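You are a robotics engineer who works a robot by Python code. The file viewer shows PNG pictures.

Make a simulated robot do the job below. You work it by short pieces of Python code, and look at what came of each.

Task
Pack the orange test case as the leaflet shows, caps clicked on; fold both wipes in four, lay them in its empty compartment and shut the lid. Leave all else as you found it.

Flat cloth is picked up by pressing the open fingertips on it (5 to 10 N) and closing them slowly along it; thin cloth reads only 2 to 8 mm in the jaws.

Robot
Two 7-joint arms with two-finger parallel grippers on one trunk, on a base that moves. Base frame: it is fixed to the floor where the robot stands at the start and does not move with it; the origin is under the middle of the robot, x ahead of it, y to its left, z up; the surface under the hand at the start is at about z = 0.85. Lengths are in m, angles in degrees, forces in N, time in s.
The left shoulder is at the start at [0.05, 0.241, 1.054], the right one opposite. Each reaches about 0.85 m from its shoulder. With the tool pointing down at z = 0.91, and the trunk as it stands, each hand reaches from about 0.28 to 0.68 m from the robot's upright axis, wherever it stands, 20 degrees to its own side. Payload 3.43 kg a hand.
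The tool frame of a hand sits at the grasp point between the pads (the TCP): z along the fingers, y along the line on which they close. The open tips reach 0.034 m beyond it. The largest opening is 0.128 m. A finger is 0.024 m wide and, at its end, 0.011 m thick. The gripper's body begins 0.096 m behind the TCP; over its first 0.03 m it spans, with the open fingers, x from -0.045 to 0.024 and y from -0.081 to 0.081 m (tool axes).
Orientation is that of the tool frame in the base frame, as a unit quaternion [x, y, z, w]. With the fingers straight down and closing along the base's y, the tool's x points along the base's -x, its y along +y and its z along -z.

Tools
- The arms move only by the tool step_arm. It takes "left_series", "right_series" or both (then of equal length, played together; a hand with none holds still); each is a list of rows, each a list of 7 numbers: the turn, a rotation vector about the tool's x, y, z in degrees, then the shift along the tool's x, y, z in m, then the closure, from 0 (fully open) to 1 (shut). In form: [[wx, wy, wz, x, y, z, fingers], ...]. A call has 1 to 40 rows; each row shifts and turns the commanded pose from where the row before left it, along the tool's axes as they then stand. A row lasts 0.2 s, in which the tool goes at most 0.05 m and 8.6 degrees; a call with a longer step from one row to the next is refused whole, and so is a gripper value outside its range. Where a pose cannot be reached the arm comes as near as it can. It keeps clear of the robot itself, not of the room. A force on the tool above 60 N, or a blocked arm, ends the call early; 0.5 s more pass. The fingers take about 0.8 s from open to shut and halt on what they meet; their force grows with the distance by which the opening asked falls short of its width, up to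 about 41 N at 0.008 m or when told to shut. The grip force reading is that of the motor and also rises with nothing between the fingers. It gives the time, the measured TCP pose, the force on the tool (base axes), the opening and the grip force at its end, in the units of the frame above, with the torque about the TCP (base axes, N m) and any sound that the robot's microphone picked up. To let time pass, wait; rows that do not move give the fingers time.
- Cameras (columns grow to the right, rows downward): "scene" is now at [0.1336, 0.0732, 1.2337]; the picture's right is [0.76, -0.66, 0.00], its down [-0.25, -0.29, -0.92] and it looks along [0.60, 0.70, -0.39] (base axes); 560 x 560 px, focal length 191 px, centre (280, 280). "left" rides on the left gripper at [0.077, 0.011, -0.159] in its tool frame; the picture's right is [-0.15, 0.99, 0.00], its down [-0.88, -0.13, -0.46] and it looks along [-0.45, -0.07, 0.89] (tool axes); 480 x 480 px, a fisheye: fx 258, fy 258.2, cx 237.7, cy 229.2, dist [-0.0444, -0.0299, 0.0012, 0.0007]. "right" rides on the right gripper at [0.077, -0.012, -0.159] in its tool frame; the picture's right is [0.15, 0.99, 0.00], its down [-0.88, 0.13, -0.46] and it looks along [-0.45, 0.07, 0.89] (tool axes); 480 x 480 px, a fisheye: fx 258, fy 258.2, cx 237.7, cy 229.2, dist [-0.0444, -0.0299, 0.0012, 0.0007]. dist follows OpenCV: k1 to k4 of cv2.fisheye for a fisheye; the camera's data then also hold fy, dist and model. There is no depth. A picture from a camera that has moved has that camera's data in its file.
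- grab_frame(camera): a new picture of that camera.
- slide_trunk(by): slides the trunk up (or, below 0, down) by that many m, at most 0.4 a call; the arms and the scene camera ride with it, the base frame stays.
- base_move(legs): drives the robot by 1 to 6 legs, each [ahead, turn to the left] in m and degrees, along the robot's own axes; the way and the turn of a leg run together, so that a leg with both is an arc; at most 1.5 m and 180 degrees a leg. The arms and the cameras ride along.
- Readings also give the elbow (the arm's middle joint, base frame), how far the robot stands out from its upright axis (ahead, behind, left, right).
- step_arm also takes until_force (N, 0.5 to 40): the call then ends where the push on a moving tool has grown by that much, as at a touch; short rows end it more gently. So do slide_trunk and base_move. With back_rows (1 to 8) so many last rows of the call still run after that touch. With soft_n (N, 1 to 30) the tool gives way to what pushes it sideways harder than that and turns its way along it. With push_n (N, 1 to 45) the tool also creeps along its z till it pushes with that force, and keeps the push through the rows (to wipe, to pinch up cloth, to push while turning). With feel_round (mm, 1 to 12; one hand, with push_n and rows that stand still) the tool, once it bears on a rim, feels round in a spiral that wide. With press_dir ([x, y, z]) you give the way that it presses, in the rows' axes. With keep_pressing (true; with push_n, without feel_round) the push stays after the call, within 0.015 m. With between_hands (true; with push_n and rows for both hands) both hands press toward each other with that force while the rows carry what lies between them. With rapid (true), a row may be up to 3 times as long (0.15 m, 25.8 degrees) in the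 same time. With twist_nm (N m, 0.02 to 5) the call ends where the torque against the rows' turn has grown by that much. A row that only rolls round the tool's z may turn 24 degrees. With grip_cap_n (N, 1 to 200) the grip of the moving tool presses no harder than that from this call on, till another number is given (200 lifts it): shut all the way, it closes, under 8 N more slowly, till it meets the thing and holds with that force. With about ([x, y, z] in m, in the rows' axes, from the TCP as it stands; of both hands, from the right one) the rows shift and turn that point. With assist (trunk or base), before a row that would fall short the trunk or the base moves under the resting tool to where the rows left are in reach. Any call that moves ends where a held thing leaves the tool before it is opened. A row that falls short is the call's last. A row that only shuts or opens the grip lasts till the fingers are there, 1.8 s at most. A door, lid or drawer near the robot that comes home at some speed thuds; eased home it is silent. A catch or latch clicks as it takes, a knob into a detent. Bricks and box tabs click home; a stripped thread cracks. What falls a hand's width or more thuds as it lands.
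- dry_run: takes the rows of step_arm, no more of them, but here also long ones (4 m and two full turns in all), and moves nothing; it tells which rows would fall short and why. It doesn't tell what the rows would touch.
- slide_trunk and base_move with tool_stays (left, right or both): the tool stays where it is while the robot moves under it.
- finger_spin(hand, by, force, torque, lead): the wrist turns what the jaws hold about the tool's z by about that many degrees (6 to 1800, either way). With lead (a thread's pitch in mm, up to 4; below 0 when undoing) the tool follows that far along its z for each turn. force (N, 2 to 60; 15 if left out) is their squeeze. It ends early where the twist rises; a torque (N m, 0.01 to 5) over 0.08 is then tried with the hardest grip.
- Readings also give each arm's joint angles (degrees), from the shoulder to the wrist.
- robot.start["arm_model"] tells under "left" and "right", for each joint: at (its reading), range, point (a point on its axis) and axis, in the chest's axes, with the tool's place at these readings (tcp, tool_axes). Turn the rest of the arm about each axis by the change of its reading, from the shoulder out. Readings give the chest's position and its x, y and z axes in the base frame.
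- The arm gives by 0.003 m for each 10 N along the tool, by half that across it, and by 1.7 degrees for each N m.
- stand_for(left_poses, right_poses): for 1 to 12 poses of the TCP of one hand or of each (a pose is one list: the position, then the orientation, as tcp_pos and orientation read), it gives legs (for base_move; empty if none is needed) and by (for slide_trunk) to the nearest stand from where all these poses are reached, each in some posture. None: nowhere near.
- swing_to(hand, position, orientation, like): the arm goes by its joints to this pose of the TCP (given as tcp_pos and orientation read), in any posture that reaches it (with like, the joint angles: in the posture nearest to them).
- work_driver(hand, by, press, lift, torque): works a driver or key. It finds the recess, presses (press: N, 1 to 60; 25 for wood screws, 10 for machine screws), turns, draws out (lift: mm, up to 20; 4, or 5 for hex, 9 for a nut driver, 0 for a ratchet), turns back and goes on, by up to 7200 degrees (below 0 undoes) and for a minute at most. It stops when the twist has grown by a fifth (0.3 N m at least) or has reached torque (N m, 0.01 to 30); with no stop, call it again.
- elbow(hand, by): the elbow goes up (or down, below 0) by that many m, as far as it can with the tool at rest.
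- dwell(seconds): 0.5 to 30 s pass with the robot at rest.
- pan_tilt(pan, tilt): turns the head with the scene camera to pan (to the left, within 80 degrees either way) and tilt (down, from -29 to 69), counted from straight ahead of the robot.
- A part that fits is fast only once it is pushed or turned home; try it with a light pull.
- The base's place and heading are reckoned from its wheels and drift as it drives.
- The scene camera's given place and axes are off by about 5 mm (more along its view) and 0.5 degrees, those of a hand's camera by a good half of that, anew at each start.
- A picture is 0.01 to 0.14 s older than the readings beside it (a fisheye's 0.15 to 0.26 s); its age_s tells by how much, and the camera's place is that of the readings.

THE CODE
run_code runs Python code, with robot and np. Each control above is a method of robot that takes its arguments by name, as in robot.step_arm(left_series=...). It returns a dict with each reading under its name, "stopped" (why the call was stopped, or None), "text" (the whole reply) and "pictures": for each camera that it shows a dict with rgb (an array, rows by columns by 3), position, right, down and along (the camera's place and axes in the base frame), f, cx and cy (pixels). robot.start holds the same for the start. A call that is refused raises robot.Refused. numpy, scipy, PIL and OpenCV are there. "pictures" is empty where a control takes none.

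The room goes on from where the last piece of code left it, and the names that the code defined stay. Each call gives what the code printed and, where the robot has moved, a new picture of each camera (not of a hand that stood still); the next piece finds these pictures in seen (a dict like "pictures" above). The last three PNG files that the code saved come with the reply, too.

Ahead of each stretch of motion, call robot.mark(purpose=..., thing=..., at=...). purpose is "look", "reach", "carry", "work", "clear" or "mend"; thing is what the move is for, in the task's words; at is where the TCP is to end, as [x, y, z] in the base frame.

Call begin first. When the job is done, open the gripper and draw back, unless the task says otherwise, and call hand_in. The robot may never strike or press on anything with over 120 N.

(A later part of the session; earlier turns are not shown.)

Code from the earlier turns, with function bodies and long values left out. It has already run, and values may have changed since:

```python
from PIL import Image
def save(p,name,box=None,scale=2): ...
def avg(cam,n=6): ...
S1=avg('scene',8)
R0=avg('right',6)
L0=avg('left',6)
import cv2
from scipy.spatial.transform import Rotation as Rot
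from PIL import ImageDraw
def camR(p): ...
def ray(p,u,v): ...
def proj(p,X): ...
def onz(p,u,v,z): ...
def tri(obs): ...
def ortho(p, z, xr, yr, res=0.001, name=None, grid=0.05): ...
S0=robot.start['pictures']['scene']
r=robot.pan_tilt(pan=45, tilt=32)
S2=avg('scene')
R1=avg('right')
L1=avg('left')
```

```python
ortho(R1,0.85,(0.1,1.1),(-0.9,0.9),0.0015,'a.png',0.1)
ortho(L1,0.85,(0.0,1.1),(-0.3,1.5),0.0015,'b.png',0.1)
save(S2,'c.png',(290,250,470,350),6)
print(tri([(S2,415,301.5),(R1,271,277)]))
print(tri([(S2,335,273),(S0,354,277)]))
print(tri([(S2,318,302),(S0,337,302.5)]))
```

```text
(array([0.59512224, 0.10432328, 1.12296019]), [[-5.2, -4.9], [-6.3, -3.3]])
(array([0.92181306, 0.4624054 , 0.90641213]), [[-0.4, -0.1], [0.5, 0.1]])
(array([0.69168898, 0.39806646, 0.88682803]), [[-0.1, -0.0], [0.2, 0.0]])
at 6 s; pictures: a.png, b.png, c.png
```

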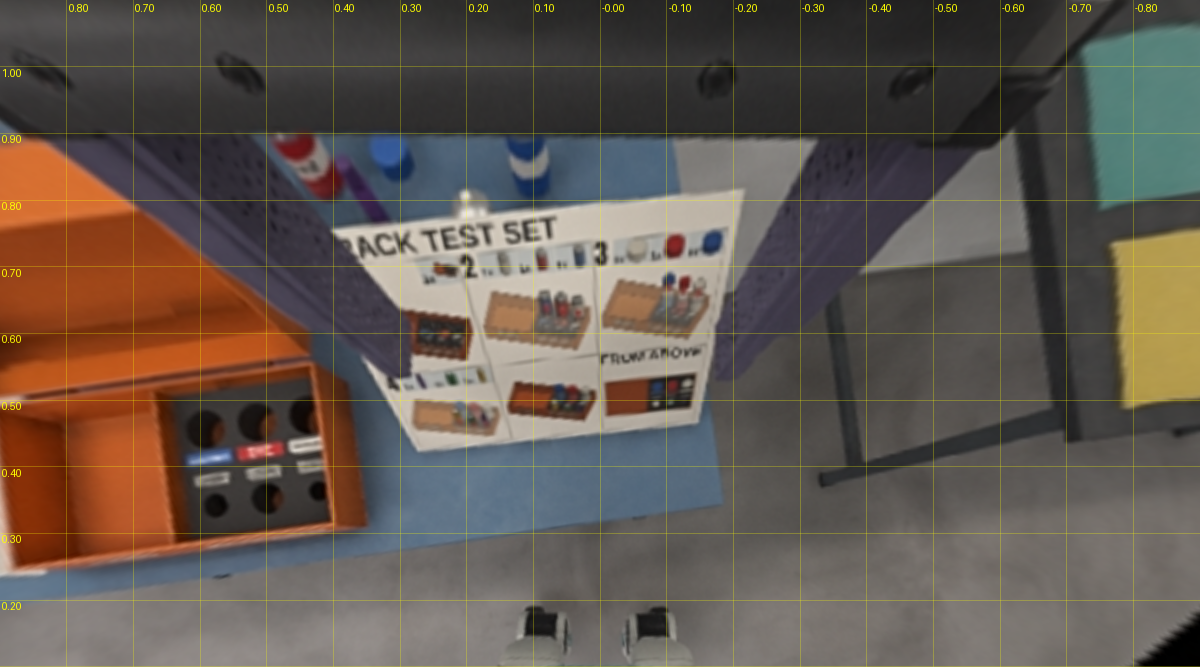

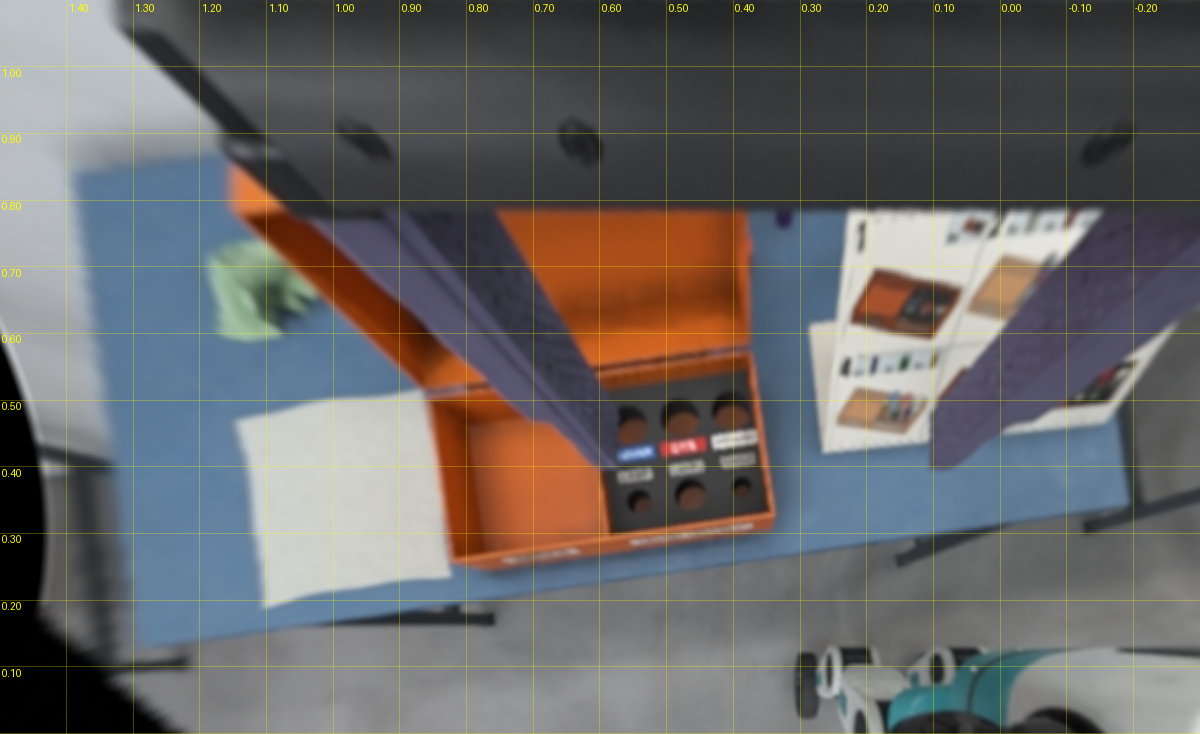

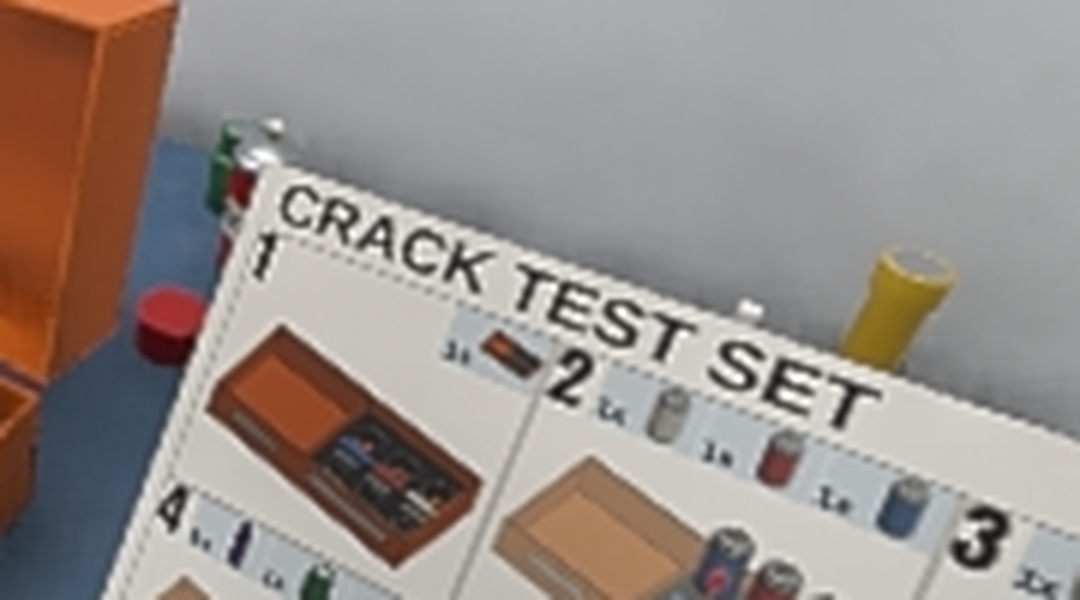

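```python
AM=robot.start['arm_model']
def fk(hand,q,allp=False):
    m=AM[hand]; T=np.eye(4); pts=[]; axes=[]
    for i in range(7):
        a=np.array(m['axis'][i]); a=a/np.linalg.norm(a); p=np.array(m['point'][i])
        pts.append(T[:3,:3]@p+T[:3,3]); axes.append(T[:3,:3]@a)
        R=Rot.from_rotvec(a*np.radians(q[i]-m['at'][i])).as_matrix()
        E=np.eye(4); E[:3,:3]=R; E[:3,3]=p-R@p; T=T@E
    pos=T[:3,:3]@np.array(m['tcp'])+T[:3,3]; R=T[:3,:3]@np.array(m['tool_axes']).T
    return (pos,R,np.array(pts),np.array(axes)) if allp else (pos,R)
def ik(hand,pos,R,q0,it=80,margin=2):
    q=np.array(q0,float); rg=np.array(AM[hand]['range'])+[margin,-margin]
    for k in range(it):
        p,Rc,pts,ax=fk(hand,q,True)
        e=np.r_[pos-p,0.25*Rot.from_matrix(R@Rc.T).as_rotvec()]
        if np.linalg.norm(e)<2e-4: break
        J=np.vstack([np.cross(ax,p-pts).T,0.25*ax.T])
        free=np.ones(7,bool)
        for _ in range(3):
            Jf=J*free; dq=Jf.T@np.linalg.solve(Jf@Jf.T+1e-4*np.eye(6),e)
            bad=((q>=rg[:,1]-1e-6)&(dq>0))|((q<=rg[:,0]+1e-6)&(dq<0))
            if not bad.any(): break
            free&=~bad
        dq=np.degrees(dq); mx=np.abs(dq).max()
        if mx>15: dq*=15/mx
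        q=np.clip(q+dq,rg[:,0],rg[:,1])
    return q,np.linalg.norm(e)
save(L1,'a.png',(220,110,460,290),5)
save(R1,'b.png',(330,130,480,310),6)
save(S2,'c.png',(160,215,330,385),6)
print(fk('right',AM['right']['at'],True))
```

```text
(array([0.3727, 0.016 , 0.1508]), array([[-1.0e+00,  9.0e-04,  5.0e-04],
       [ 9.0e-04,  1.0e+00,  2.6e-03],
       [-5.0e-04,  2.6e-03, -1.0e+00]]), array([[ 0.05  , -0.1768,  0.    ],
       [ 0.05  , -0.2412,  0.    ],
       [ 0.0928, -0.2344,  0.0823],
       [ 0.1999, -0.2008,  0.2691],
       [ 0.2571, -0.1383,  0.3184],
       [ 0.3725,  0.0154,  0.3868],
       [ 0.3726,  0.0155,  0.3318]]), array([[ 0.00000000e+00, -1.00000000e+00,  0.00000000e+00],
       [ 8.87193878e-01,  0.00000000e+00, -4.61396816e-01],
       [ 4.60227069e-01,  7.23042527e-02,  8.84852044e-01],
       [-8.11697626e-01,  4.37998719e-01,  3.86398870e-01],
       [ 5.66007103e-01,  7.53309454e-01,  3.34904203e-01],
       [ 7.99699416e-01, -6.00399562e-01, -1.09999920e-03],
       [ 4.99998248e-04,  2.59999089e-03, -9.99996495e-01]]))
at 6 s; pictures: a.png, b.png, c.png
```

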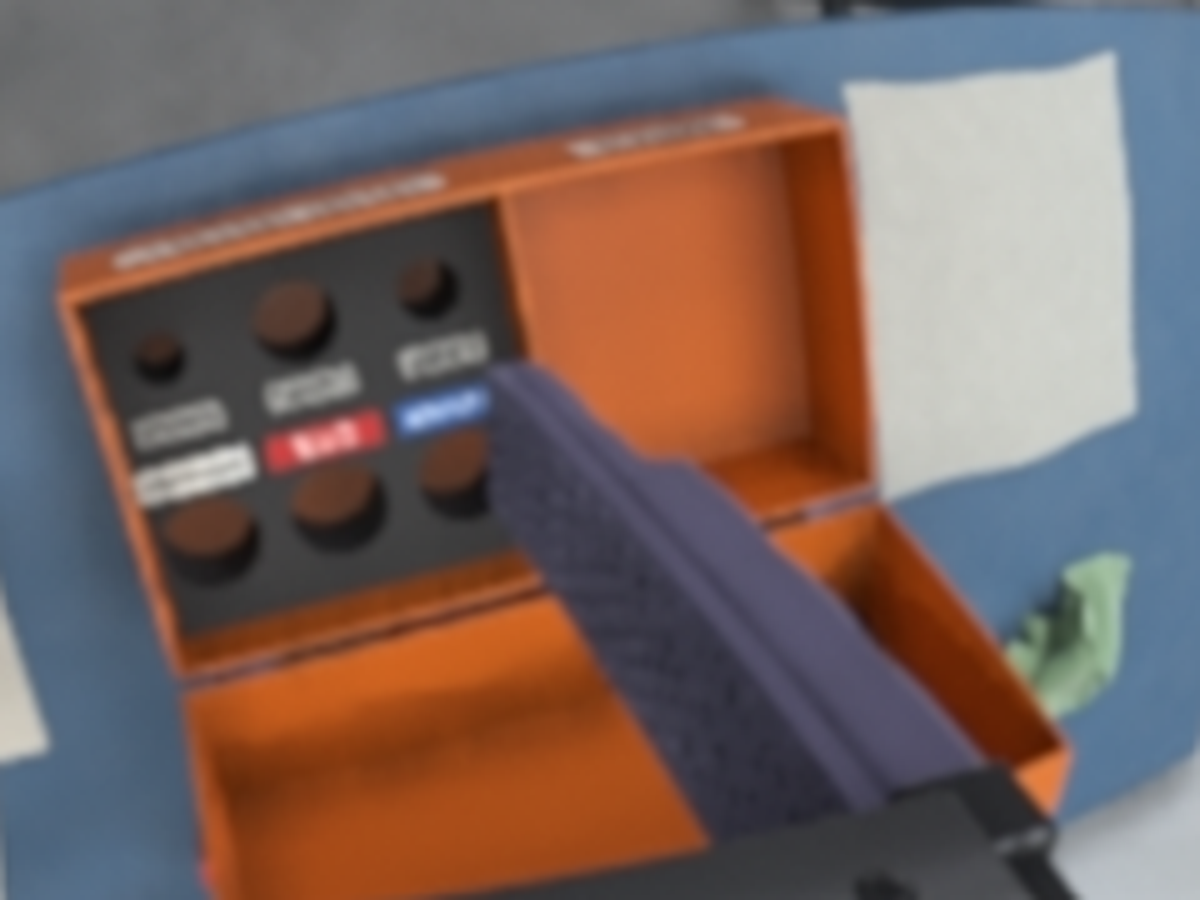

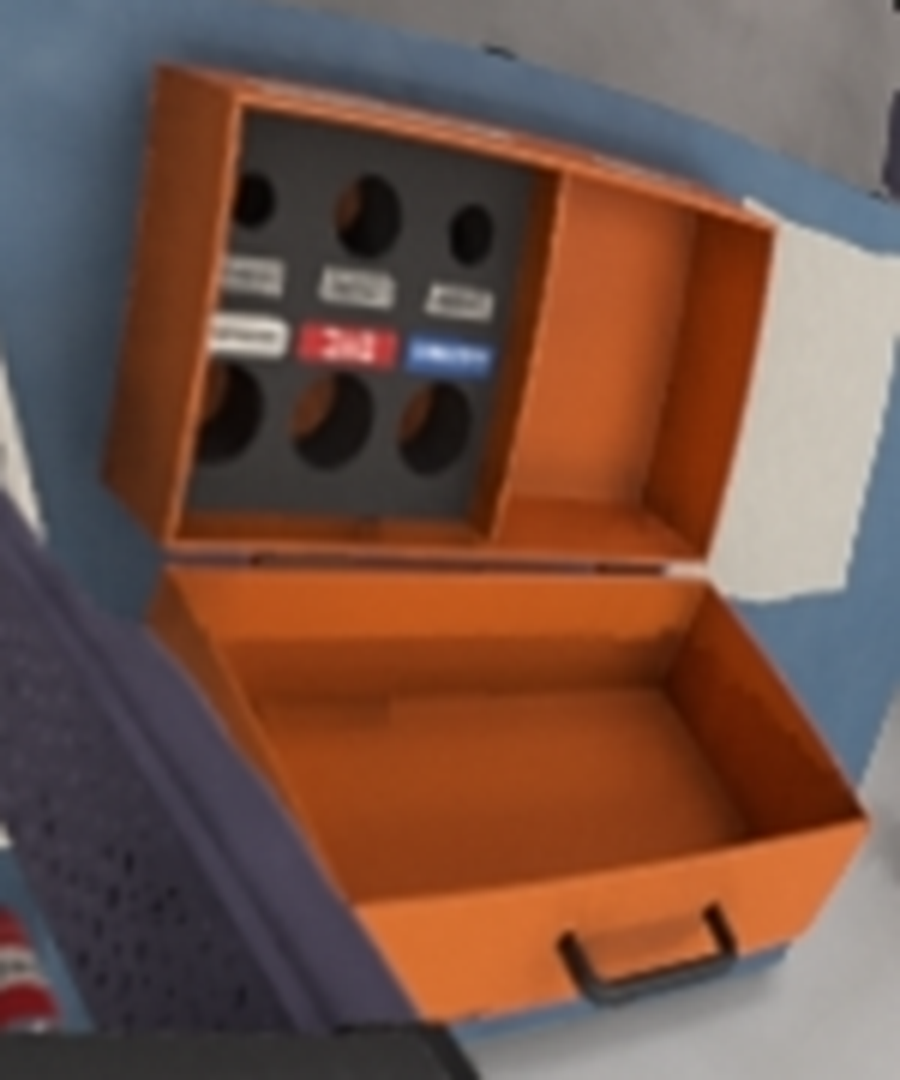

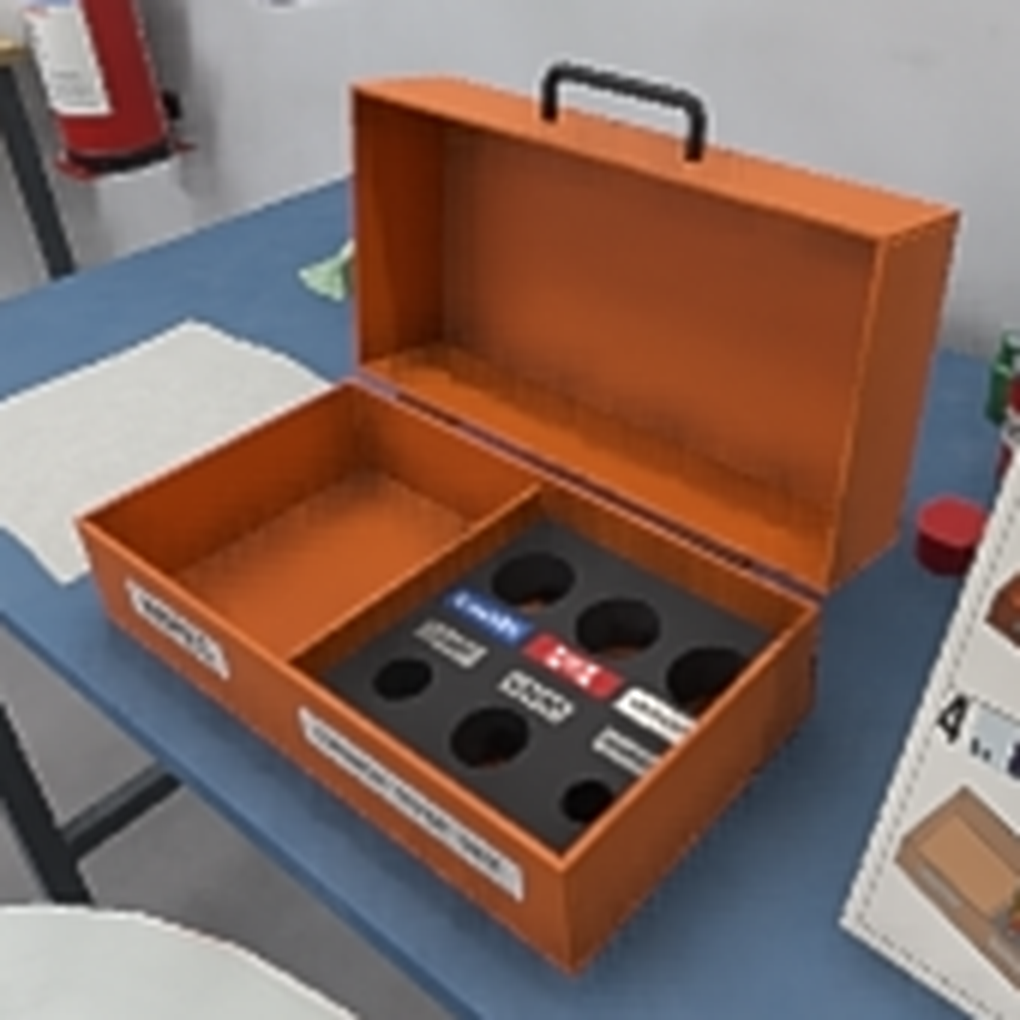

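```python
def cp(p,box,s):
    return lambda X,Y:(p,box[0]+X/s-0.5,box[1]+Y/s-0.5)
l=cp(L1,(220,110),5); r_=cp(R1,(330,130),6); s=cp(S2,(160,215),6)
F={
'rimFR':[l(60,299),r_(234,96),s(565,868)],
'rimFL':[l(843,121),r_(777,229),s(77,522)],
'rimBR':[l(183,679),r_(167,548),s(822,603)],
'rimBL':[l(877,489),r_(709,560),s(350,378)],
'botFR':[l(64,260),r_(158,66),s(572,975)],
'lidTL':[l(1069,750),r_(868,820),s(352,88)],
'divF':[l(503,192),r_(561,172),s(288,657)],
'hLoupe':[l(295,319),r_(368,215),s(490,738)],
'hLamp':[l(428,287),r_(471,234),s(403,678)],
'hRed':[l(339,505),r_(332,420),s(618,627)],
'hBlue':[r_(434,427),s(533,579)],
'handleR':[r_(567,938),s(692,155)],
'handleL':[r_(712,910),s(548,117)],
'handleTR':[r_(596,996),s(696,101)],
}
C={}
for k,o in F.items():
    C[k],e=tri(o); print(k,C[k].round(4),e)
print(onz(*l(159,357),0.89),onz(*l(210,541),0.89))
print('lidTR', onz(*s(878,238),C['lidTL'][2]), onz(*s(960,211),C['lidTL'][2]-0.02))
for a,b in [('rimFR','rimFL'),('rimBR','rimBL'),('rimFR','rimBR'),('rimFL','rimBL')]:
    d=C[b]-C[a]; print(np.linalg.norm(d),np.degrees(np.arctan2(d[1],d[0])))
```

```text
rimFR [0.3108 0.3441 0.9383] [[0.2, 1.6], [-0.6, -0.6], [-1.2, 0.2]]
rimFL [0.2514 0.7727 0.929 ] [[0.5, 1.5], [-0.9, -0.9], [-1.2, -0.5]]
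rimBR [0.5239 0.3768 0.9368] [[-0.1, 0.7], [-0.5, -0.2], [-0.7, -0.0]]
rimBL [0.4653 0.8033 0.9316] [[-0.1, 0.0], [-0.6, 0.0], [-0.6, -0.4]]
botFR [0.3095 0.3451 0.8567] [[0.3, 1.4], [-0.4, -0.9], [-0.7, 0.1]]
lidTL [0.5165 0.818  1.1426] [[0.1, 0.1], [-0.6, -0.2], [-0.5, -0.5]]
divF [0.287  0.5654 0.9258] [[-0.1, 2.3], [-0.4, -0.1], [-1.9, 0.6]]
hLoupe [0.3463 0.4584 0.9015] [[0.2, 1.5], [-0.6, -0.6], [-1.1, 0.1]]
hLamp [0.3368 0.5296 0.9018] [[0.2, 1.5], [-0.6, -0.7], [-1.0, 0.0]]
hRed [0.452  0.4736 0.9011] [[0.2, 1.2], [-0.4, -0.7], [-0.5, 0.1]]
hBlue [0.4435 0.5448 0.9016] [[-0.4, -0.1], [-0.2, -0.2]]
handleR [0.5883 0.5457 1.1447] [[-0.5, -0.1], [-0.3, -0.3]]
handleL [0.5743 0.6689 1.143 ] [[-0.7, -0.1], [-0.5, -0.5]]
handleTR [0.5983 0.5528 1.1743] [[-0.7, -0.1], [-0.5, -0.5]]
[0.35672406 0.38722033 0.89      ] [0.46487605 0.40176461 0.89      ]
lidTR [0.57537108 0.39256474 1.14264457] [0.67467587 0.40901646 1.12264457]
0.4328104342133404 97.89143458819645
0.43056785615842497 97.8224296030082
0.21562226052694042 8.72245813244259
0.21613135235749079 8.144210404167607
at 6 s; pictures: none, as the robot has not moved
```

```python
save(L1,'a.png',(20,20,240,180),5)
save(R1,'b.png',(130,0,400,100),4)
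for nm,p,u,v in [('teal front R',R1,250,45),('chest front R',R1,255,30),('teal corner L side R',R1,317,42),('hip cover L',L1,161,60.5),('hip edge L',L1,168,72),('teal low L',L1,125,98),('teal sil',L1,108,120),('knee R',R1,280,78),('knee L',L1,172,107)]:
    print(nm,[onz(p,u,v,z).round(3).tolist() for z in (1.1,1.0,0.9,0.8,0.7,0.5)])
```

```text
teal front R [[0.176, 0.008, 1.1], [0.148, 0.009, 1.0], [0.121, 0.01, 0.9], [0.093, 0.011, 0.8], [0.066, 0.012, 0.7], [0.011, 0.014, 0.5]]
chest front R [[0.143, 0.012, 1.1], [0.108, 0.014, 1.0], [0.073, 0.016, 0.9], [0.038, 0.018, 0.8], [0.003, 0.02, 0.7], [-0.067, 0.023, 0.5]]
teal corner L side R [[0.138, 0.12, 1.1], [0.102, 0.147, 1.0], [0.066, 0.174, 0.9], [0.03, 0.2, 0.8], [-0.006, 0.227, 0.7], [-0.078, 0.28, 0.5]]
hip cover L [[0.049, 0.266, 1.1], [0.023, 0.24, 1.0], [-0.004, 0.214, 0.9], [-0.031, 0.188, 0.8], [-0.057, 0.162, 0.7], [-0.11, 0.109, 0.5]]
hip edge L [[0.075, 0.276, 1.1], [0.055, 0.252, 1.0], [0.034, 0.227, 0.9], [0.014, 0.203, 0.8], [-0.007, 0.179, 0.7], [-0.048, 0.131, 0.5]]
teal low L [[0.099, 0.19, 1.1], [0.084, 0.146, 1.0], [0.069, 0.102, 0.9], [0.055, 0.058, 0.8], [0.04, 0.014, 0.7], [0.01, -0.073, 0.5]]
teal sil [[0.129, 0.148, 1.1], [0.121, 0.094, 1.0], [0.113, 0.04, 0.9], [0.105, -0.014, 0.8], [0.097, -0.067, 0.7], [0.081, -0.175, 0.5]]
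knee R [[0.229, 0.066, 1.1], [0.213, 0.081, 1.0], [0.198, 0.095, 0.9], [0.183, 0.109, 0.8], [0.168, 0.123, 0.7], [0.137, 0.152, 0.5]]
knee L [[0.141, 0.273, 1.1], [0.136, 0.248, 1.0], [0.13, 0.223, 0.9], [0.125, 0.198, 0.8], [0.12, 0.173, 0.7], [0.109, 0.124, 0.5]]
at 6 s; pictures: a.png, b.png
```

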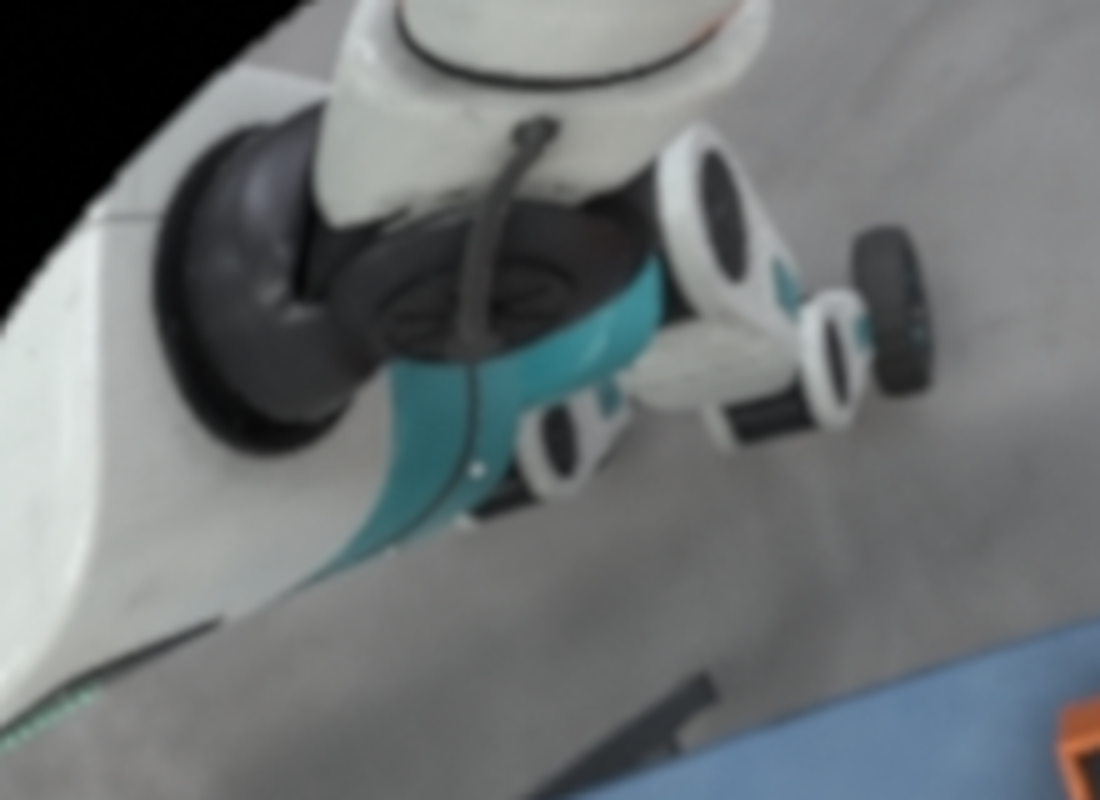

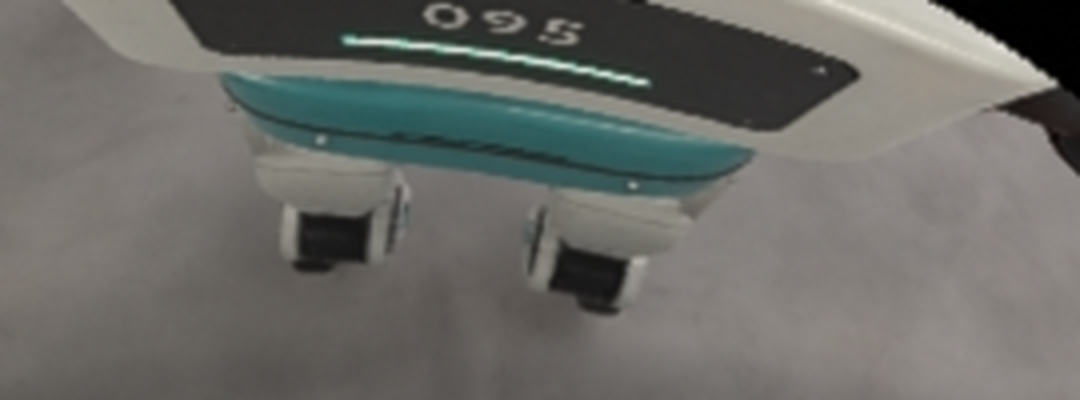

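```python
TH=np.radians(8.0); U=np.array([np.cos(TH),np.sin(TH),0]); V=np.array([-np.sin(TH),np.cos(TH),0]); Z=np.array([0,0,1.])
def uv(X): X=np.asarray(X); return np.array([X[:2]@U[:2],X[:2]@V[:2]]+list(X[2:]))
def xy(u,v,z=0): return u*U+v*V+z*Z
def Rz(a): return Rot.from_euler('z',a,degrees=True).as_matrix()
R_DOWN=np.diag([-1.,1,-1])
def tool(yaw,tilt=0,taz=None):
    # fingers down, closing along yaw+90; tilt: the fingers lean toward azimuth taz (default yaw)
    taz=yaw if taz is None else taz
    ax=np.array([np.sin(np.radians(taz)),-np.cos(np.radians(taz)),0])
    return Rot.from_rotvec(ax*np.radians(tilt)).as_matrix()@Rz(yaw)@R_DOWN
rng=np.random.default_rng(0)
def iks(hand,P,R,base,n=25):
    bx,by,h,cz=base; Rb=Rz(h); p=Rb.T@(np.array(P)-[bx,by,cz]); Rr=Rb.T@R
    rg=np.array(AM[hand]['range']); out=[]
    for i in range(n):
        q,e=ik(hand,p,Rr,rg[:,0]+rng.random(7)*(rg[:,1]-rg[:,0]))
        if e<1e-3:
            el=Rb@fk(hand,q,True)[2][3]+[bx,by,cz]; out.append((q,el))
    return out
base=(0.064,0.151,73,1.2234)
T={'blue can':((0.83,0.10,0.96),tool(8)),'blue can up':((0.80,0.10,1.2),tool(8)),'red can':((0.82,0.41,0.96),tool(8)),'red can up':((0.80,0.35,1.2),tool(8)),'bcap':((0.85,0.3,0.89),tool(8)),
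'hole w':((0.462,0.402,0.96),tool(8)),'hole w up':((0.462,0.402,1.15),tool(8)),'hole b':((0.443,0.545,0.96),tool(8)),'hole m':((0.356,0.387,0.96),tool(8)),'loupe':((0.92,0.46,0.91),tool(30,25))}
for k,(Pp,Rr) in T.items():
    o=iks('right',Pp,Rr,base,16); print(k,len(o))
    for q,el in sorted(o,key=lambda t:-t[1][2])[:4]: print('   ',q.round(0),el.round(2))
```

```text
blue can 9
    [-20. 124. -65.  70.  -2.  51. 170.] [0.58 0.11 1.37]
    [ 124.   47.  108.   70. -131.  -61.  -37.] [0.59 0.22 1.33]
    [  29.  113.  -71.   70.  -54.   64. -163.] [ 0.58 -0.    1.32]
    [ 107.   44.  102.   70. -111.  -72.  -44.] [0.59 0.25 1.28]
blue can up 7
    [165.  32. 102.  65.   8.  81. 164.] [0.5  0.14 1.47]
    [165.  32. 101.  65.   9.  81. 163.] [0.5  0.14 1.47]
    [  16.  137.  -53.   65.  -38.   88. -170.] [0.51 0.02 1.43]
    [125.  35.  68.  65.  64. 101. 136.] [0.55 0.26 1.37]
red can 6
    [-64. 133.  -2.  43. 162. -67.  27.] [0.59 0.25 1.3 ]
    [ 108.   60. -139.   42.  122.  -76.   39.] [0.61 0.21 1.26]
    [ 103.   62. -127.   42.  113.  -78.   40.] [0.61 0.2  1.25]
    [  80.   64.  -78.   42.  -95.   89. -138.] [0.61 0.19 1.2 ]
red can up 10
    [ 139.   28.  127.   45. -162.  -90.    9.] [0.51 0.26 1.42]
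    [-28. 135.  -8.  45. 146. -93.  30.] [0.56 0.18 1.4 ]
    [ 130.   24.  108.   45. -139.  -95.    0.] [0.51 0.29 1.4 ]
    [ 146.   60. -145.   45.  -71.  105. -140.] [0.59 0.15 1.35]
bcap 9
    [ 106.   73. -145.   47.  -58.   66. -150.] [0.62 0.14 1.24]
    [  80.   77. -100.   47.  -78.   74. -147.] [0.62 0.12 1.2 ]
    [  64.   77.  -75.   47.  -86.   78. -146.] [0.62 0.12 1.19]
    [  57.   76.  -66.   47.  -90.   79. -146.] [0.62 0.12 1.18]
hole w 7
    [-32. 145.   5. 126. -62.  37. -74.] [0.52 0.22 1.43]
    [-32. 145.   5. 126. -62.  37. -74.] [0.52 0.22 1.43]
    [-32. 144.   6. 126. 117. -38. 107.] [0.53 0.22 1.43]
    [-32. 143.   7. 126. 116. -39. 107.] [0.53 0.22 1.42]
hole w up 8
    [ -8. 135.  20. 117. 133. -77.  98.] [0.53 0.11 1.44]
    [-17. 124.  34. 117. -55.  86. -74.] [0.57 0.12 1.39]
    [-31. 117.  53. 117. 119. -95. 112.] [0.59 0.13 1.35]
    [ 145.   65. -122.  117.  117.  -97.  113.] [0.6  0.14 1.34]
hole b 6
    [ 123.   33. -145.   96.  119.  -56.  105.] [0.53 0.3  1.36]
    [-59. 145.  39.  96. 116. -59. 107.] [0.54 0.3  1.34]
    [-59. 145.  39.  96. -64.  59. -73.] [0.54 0.3  1.34]
    [-64. 141.  48.  96. -71.  64. -70.] [0.55 0.29 1.32]
hole m 8
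    [-42. 144.  29. 136. 101. -46. 140.] [0.53 0.25 1.4 ]
    [-58. 129.  48. 136.  93. -65. 143.] [0.58 0.24 1.32]
    [-64. 126.  55. 136. -89.  70. -37.] [0.59 0.23 1.3 ]
    [-64. 126.  55. 136. -89.  70. -37.] [0.59 0.23 1.3 ]
loupe 9
    [  88.   55. -128.   26.  121.  -48.   12.] [0.6  0.24 1.2 ]
    [  87.   55. -125.   26.  -61.   48. -168.] [0.6  0.24 1.2 ]
    [  87.   55. -124.   26.  -62.   48. -168.] [0.6  0.24 1.2 ]
    [  87.   34.  128.   26. -115.  -49.  -17.] [0.56 0.31 1.2 ]
at 6 s; pictures: none, as the robot has not moved
```

```python
def manifold(hand,P,R,base,seeds):
    bx,by,h,cz=base; Rb=Rz(h); p=Rb.T@(np.array(P)-[bx,by,cz]); Rr=Rb.T@R
    rg=np.array(AM[hand]['range']); out=[]
    for q0 in seeds:
        q,e=ik(hand,p,Rr,q0,it=40,margin=0.5)
        if e<1e-3:
            out.append((np.minimum(q-rg[:,0],rg[:,1]-q).min(),q,Rb@fk(hand,q,True)[2][3]+[bx,by,cz]))
    return out
seeds=[[a,40,b,70,c,-70,d] for a,b,c in [(90,-100,110),(120,-130,130),(150,-140,150),(70,-80,100)] for d in (20,100)]
for th,ua,va in [(35,0.085,0.26),(50,0.085,0.20),(65,0.085,0.14),(80,0.09,0.08)]:
    b=xy(ua,va); base=(b[0],b[1],th+8,1.2234); print('theta',th,b.round(3))
    for k,(Pp,Rr) in T.items():
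        o=[t for t in manifold('right',Pp,Rr,base,seeds) if t[1][5]<0 and t[1][2]<0 and t[1][4]>0]
        if o:
            m=max(o,key=lambda t:t[0]); print('  ',k,round(m[0]),m[1].round(0),m[2].round(2))
        else: print('  ',k,'none')
```

```text
theta 35 [0.048 0.269 0.   ]
   blue can 32 [  95.   66. -108.   43.  101.  -83.   11.] [0.54 0.02 1.23]
   blue can up 9 [ 136.   57. -134.   37.  107. -106.    8.] [0.52 0.04 1.35]
   red can none
   red can up none
   bcap none
   hole w 26 [ 101.   47. -108.  118.   92.  -78.  105.] [0.56 0.12 1.26]
   hole w up 24 [ 142.   39. -123.  110.  127.  -82.   91.] [0.49 0.1  1.41]
   hole b 38 [ 101.   19. -109.   89.  101.  -75.  102.] [0.52 0.27 1.27]
   hole m 11 [ 82.  40. -88. 133.  83. -92. 127.] [0.56 0.16 1.19]
   loupe none
theta 50 [0.056 0.21  0.   ]
   blue can 30 [ 72.  91. -78.  62.  93. -85.  21.] [ 0.56 -0.03  1.22]
   blue can up none
   red can 22 [ 86.  42. -86.  24.  87. -88.  33.] [0.58 0.23 1.21]
   red can up 11 [ 127.   44. -133.   31.  116. -104.   31.] [0.56 0.18 1.35]
   bcap 30 [ 76.  56. -84.  32.  91. -80.  26.] [0.59 0.15 1.18]
   hole w 22 [ 82.  60. -87. 122.  85. -89. 113.] [0.6  0.13 1.2 ]
   hole w up 18 [ 148.   49. -129.  114.  125.  -85.  101.] [0.54 0.11 1.4 ]
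   hole b 38 [  99.   32. -107.   93.   97.  -77.  109.] [0.56 0.27 1.26]
   hole m 9 [ 81.  48. -87. 135.  83. -92. 136.] [0.59 0.2  1.19]
   loupe none
theta 65 [0.065 0.15  0.   ]
   blue can 37 [ 68. 110. -86.  70. 103. -77.  24.] [ 0.57 -0.04  1.26]
   blue can up 1 [  51.  114.  -33.   65.   96. -114.   25.] [ 0.56 -0.03  1.31]
   red can 33 [  96.   64. -110.   42.  102.  -82.   42.] [0.61 0.19 1.23]
   red can up 8 [ 144.   62. -139.   45.  105. -107.   40.] [0.6  0.15 1.34]
   bcap 39 [  85.   77. -108.   47.  105.  -73.   33.] [0.62 0.12 1.21]
   hole w 18 [ 106.   72. -114.  126.   89.  -80.  118.] [0.62 0.15 1.25]
   hole w up 11 [ 128.   67. -102.  117.  114. -104.  116.] [0.61 0.15 1.3 ]
   hole b 37 [ 100.   46. -109.   96.   96.  -78.  113.] [0.58 0.28 1.26]
   hole m 8 [ 80.  59. -86. 136.  83. -91. 142.] [0.61 0.22 1.19]
   loupe 24 [ 74.  57. -80.  26.  84. -56.  14.] [0.6  0.23 1.17]
theta 80 [0.078 0.092 0.   ]
   blue can 20 [ 65. 127. -96.  74. 113. -70.  23.] [ 0.58 -0.03  1.29]
   blue can up 1 [  65.  130.  -51.   69.   98. -114.   27.] [ 0.56 -0.04  1.31]
   red can 31 [ 100.   83. -109.   49.   97.  -84.   46.] [0.63 0.18 1.23]
   red can up none
   bcap 46 [ 61.  94. -89.  53. 109. -69.  35.] [0.63 0.12 1.23]
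   hole w 16 [ 104.   88. -111.  128.   87.  -85.  120.] [0.63 0.15 1.22]
   hole w up 3 [ 129.   80.  -99.  119.  111. -112.  122.] [0.63 0.18 1.27]
   hole b 36 [ 102.   61. -110.   98.   94.  -79.  115.] [0.59 0.29 1.25]
   hole m 6 [ 106.   71. -114.  138.   87.  -80.  146.] [0.61 0.24 1.25]
   loupe 35 [ 67.  76. -83.  37.  90. -53.  21.] [0.62 0.21 1.19]
at 6 s; pictures: none, as the robot has not moved
```

```python
robot.mark(purpose="reach", thing="cans behind the leaflet", at=[0.17,0.51,1.374])
r=robot.base_move(legs=[[0,58.0],[0.165,14.0]])
print(r['text'])
r=robot.pan_tilt(pan=-52, tilt=35)
S3=avg('scene'); R2=avg('right')
save(S3,'a.png',None,2)
```

```text
clock: 10.1
left_tcp_pos: [-0.1941, 0.4988, 1.3733]
left_orientation: [-0.578, 0.816, 0.001, 0.001]
left_ft_force: [-0.2, 1.7, -1.5]
left_torque: [-0.33, 0.05, -0.14]
left_finger_gap: 0.1282
left_grip_force: 0.0
left_joint angles: [20.1, 143.0, 13.7, 93.0, -31.1, 115.3, -165.8]
left_elbow: [-0.332, 0.273, 1.465]
right_tcp_pos: [0.1827, 0.5057, 1.3742]
right_orientation: [-0.577, 0.817, 0.002, 0.0]
right_ft_force: [1.0, 1.9, -1.6]
right_torque: [-0.58, 0.16, 0.1]
right_finger_gap: 0.1282
right_grip_force: 0.1
right_joint angles: [152.5, -4.1, -116.0, 52.4, 155.8, -109.4, 53.2]
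right_elbow: [0.33, 0.271, 1.492]
trunk travel left (down, up): [-0.395, 0.006]
robot x, y, heading: [0.0741, 0.15, 70.7]
stands out: [0.42, 0.28, 0.49, 0.3]
chest position: [0.074, 0.1491, 1.2234]
chest axes: [[0.3324, 0.9431, 0.0004], [-0.9431, 0.3324, 0.0001], [0.0, -0.0004, 1.0]]
head pan, tilt: [45.0, 32.1]
at 12 s; pictures: scene, right, left, a.png
```

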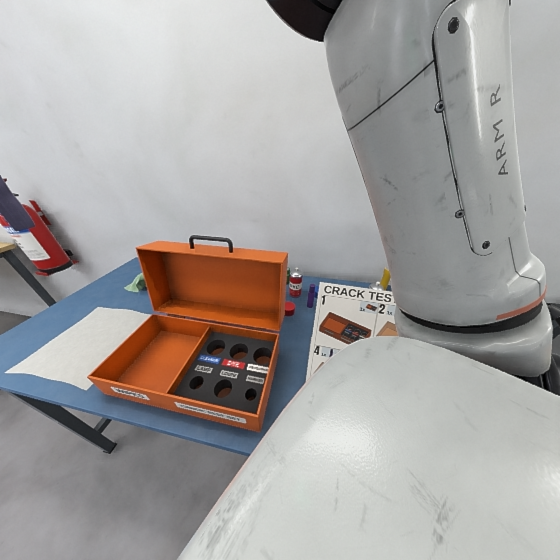

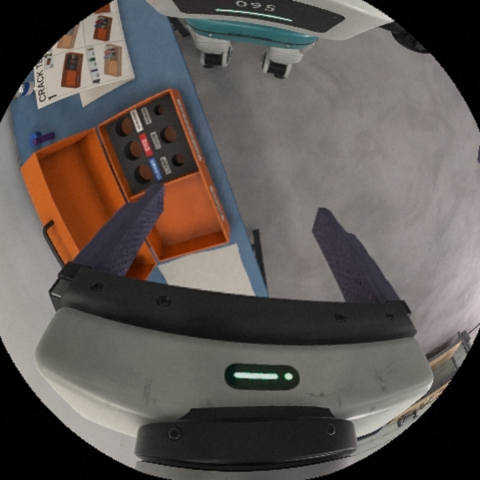

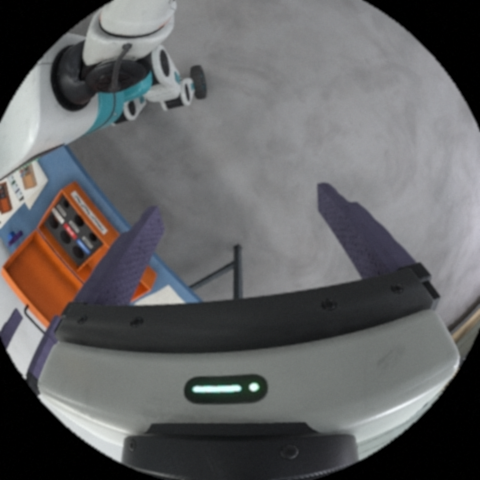

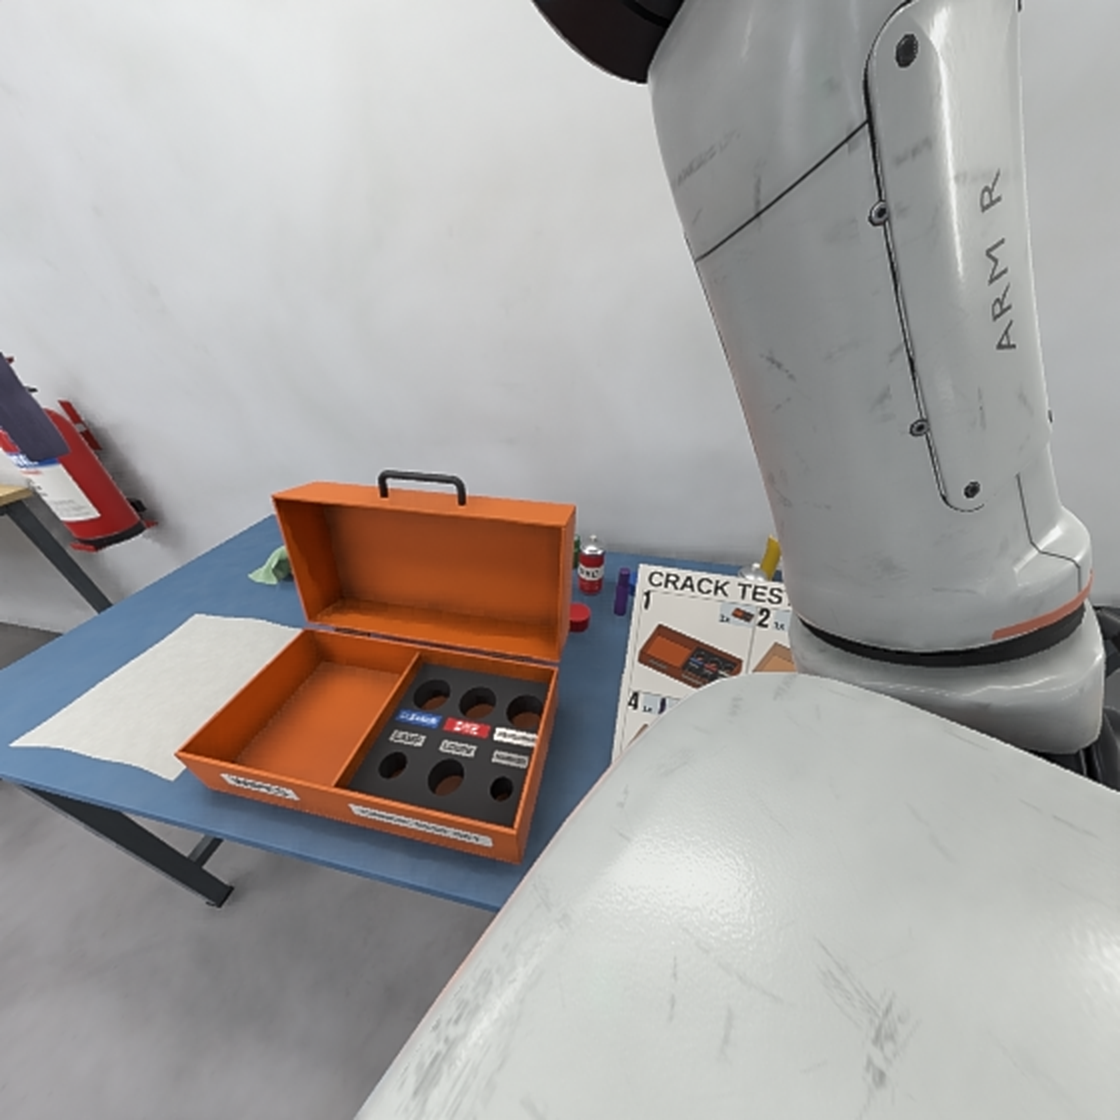

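```python
from scipy.spatial.transform import Slerp
from scipy.interpolate import PchipInterpolator
ST={'r':r}
def upd(res):
    if 'right_tcp_pos' in res: ST['r']=res
    return res
def pose(hand):
    s=ST['r']; return np.array(s[hand+'_tcp_pos'],float),Rot.from_quat(s[hand+'_orientation']).as_matrix()
GRIP={'left':0.0,'right':0.0}
def g_of(gap): return float(np.clip(1-gap/0.128,0,1))
def sample(p0,R0,g0,wps,v=0.04,w=7.0,n=None,ease=True):
    # wps: list of (pos,R or None,grip or None); smooth path through them
    Ps=[p0];Rs=[R0];Gs=[g0]
    for wp in wps:
        Ps.append(np.array(wp[0],float)); Rs.append(wp[1] if len(wp)>1 and wp[1] is not None else Rs[-1]); Gs.append(wp[2] if len(wp)>2 and wp[2] is not None else Gs[-1])
    rr=Rot.from_matrix(np.array(Rs)); c=[0]
    for i in range(1,len(Ps)):
        c.append(c[-1]+max(np.linalg.norm(Ps[i]-Ps[i-1])/v,np.degrees((rr[i]*rr[i-1].inv()).magnitude())/w,0.05))
    c=np.array(c); fp=PchipInterpolator(c,np.array(Ps)); fr=Slerp(c,rr)
    N=n or int(np.ceil(c[-1]))+(1 if ease and c[-1]>1.5 else 0)
    while True:
        wts=np.ones(N)
        if ease and N>=3: wts[0]=0.55; wts[-1]=0.45
        t=np.clip(np.cumsum(wts)/wts.sum()*c[-1],0,c[-1])
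        out=[(fp(x),fr(x).as_matrix(),float(np.interp(x,c,Gs))) for x in t]
        rows=torows(p0,R0,out); a=np.array(rows)
        if n or (np.linalg.norm(a[:,:3],axis=1).max()<8.5 and np.linalg.norm(a[:,3:6],axis=1).max()<0.0495): return rows,out
        N+=1
def torows(p,R,seq):
    rows=[]
    for q,S,g in seq:
        rows.append([float(x) for x in np.r_[np.degrees(Rot.from_matrix(R.T@S).as_rotvec()),R.T@(q-p),np.clip(g,0,1)]]); p,R=q,S
    return rows
def brief(res,hand):
    print(hand,'t',res['clock'],'pos',res[hand+'_tcp_pos'],'uv',uv(res[hand+'_tcp_pos']).round(4),'F',res[hand+'_ft_force'],'T',res[hand+'_torque'],'gap',res[hand+'_finger_gap'],'gf',res[hand+'_grip_force'],'\n   q',res[hand+'_joint angles'],'el',res[hand+'_elbow'],'chest',res['chest position'],'stopped',res['stopped'])
    known=('left_','right_','clock','trunk travel','robot x','stands out','chest ','head pan')
    for ln in res['text'].split('\n'):
        if ln.strip() and not ln.startswith(known): print('   >>',ln)
def dry(hand,wps,**k):
    p,R=pose(hand); rows,_=sample(p,R,GRIP[hand],wps,**k)
    d=robot.dry_run(**{hand+'_series':rows}); print(len(rows),'rows:',d['text']); return d
def move(hand,wps,v=0.04,w=7.0,n=None,ease=True,extra=None,start=None,**kw):
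    p,R=start or pose(hand); rows,seq=sample(p,R,GRIP[hand],wps,v,w,n,ease)
    if extra: rows+=extra
    res=upd(robot.step_arm(**{hand+'_series':rows},**kw)); GRIP[hand]=rows[-1][6]
    brief(res,hand); q,S=pose(hand)
    print('   err mm',((q-seq[-1][0])*1000).round(1),'deg',np.degrees(Rot.from_matrix(S@seq[-1][1].T).as_rotvec()).round(2))
    return res
PICS={}
def shot(name,cam,n=4):
    p=avg(cam,n)
    if cam!='scene': p['tcp']=pose(cam)
    PICS[name]=p; return p
R2['tcp']=pose('right')
wp=[((0.38,0.44,1.27),tool(35,5)),((0.58,0.30,1.24),tool(15,12)),((0.76,0.20,1.20),tool(8,12))]
dry('right',wp)
```

```text
19 rows: right hand would fall short: row 13, 14, 15, 16, 17, 18, 19 (row 13: joint 1, 6 at its end (1 is at the shoulder); short by 0.036 m and 3.0 degrees; another posture of the arm reaches the last pose; with assist the robot looks for a place from which the rows are in reach)
at 12 s; pictures: scene
```

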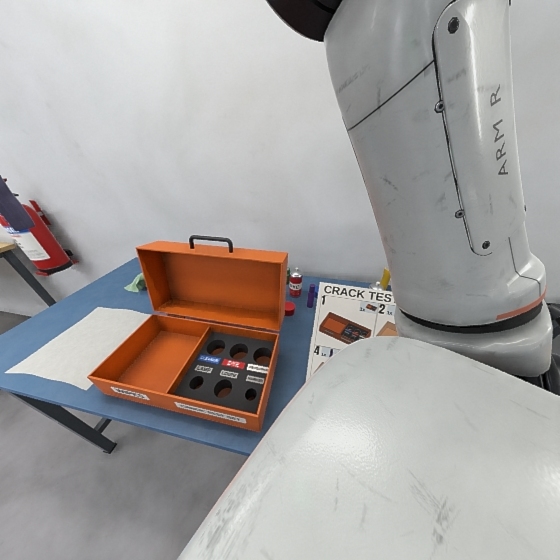

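```python
for wp in [
 [((0.38,0.46,1.27),tool(35,15)),((0.58,0.32,1.23),tool(15,25)),((0.78,0.20,1.18),tool(8,22))],
 [((0.38,0.44,1.22),tool(35,10)),((0.56,0.28,1.16),tool(15,20)),((0.76,0.20,1.15),tool(8,15))],
 [((0.38,0.44,1.22),tool(35,10)),((0.56,0.28,1.16),tool(15,20)),((0.76,0.20,1.15),tool(8,15)),((0.72,0.17,1.05),tool(8,0)),((0.72,0.17,0.96),tool(8,0))],
 [((0.38,0.44,1.22),tool(35,10)),((0.56,0.28,1.16),tool(15,20)),((0.76,0.20,1.15),tool(8,15)),((0.83,0.10,1.05),tool(8,0)),((0.83,0.10,0.96),tool(8,0))],
 ]:
    dry('right',wp)
```

```text
19 rows: right hand would fall short: row 13, 14, 15, 16, 17, 18, 19 (row 13: joint 1, 6 at its end (1 is at the shoulder); short by 0.024 m and 1.0 degrees; another posture of the arm reaches the last pose; with assist the robot looks for a place from which the rows are in reach)
20 rows: right hand would fall short: row 14, 15, 16, 17, 18, 19, 20 (row 14: joint 1, 6 at its end (1 is at the shoulder); short by 0.031 m and 2.0 degrees; another posture of the arm reaches the last pose; with assist the robot looks for a place from which the rows are in reach)
26 rows: right hand would fall short: row 14, 15, 16, 17, 18, 19, 20, 21 (row 14: joint 1, 6 at its end (1 is at the shoulder); short by 0.018 m and 2.0 degrees; another posture of the arm reaches the last pose; with assist the robot looks for a place from which the rows are in reach)
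26 rows: right hand would fall short: row 13, 14, 15, 16, 17, 18, 19, 20, 21, 22, 23 (row 13: joint 1, 6 at its end (1 is at the shoulder); short by 0.005 m and 0.0 degrees; another posture of the arm reaches the last pose; with assist the robot looks for a place from which the rows are in reach)
at 12 s; pictures: scene
```

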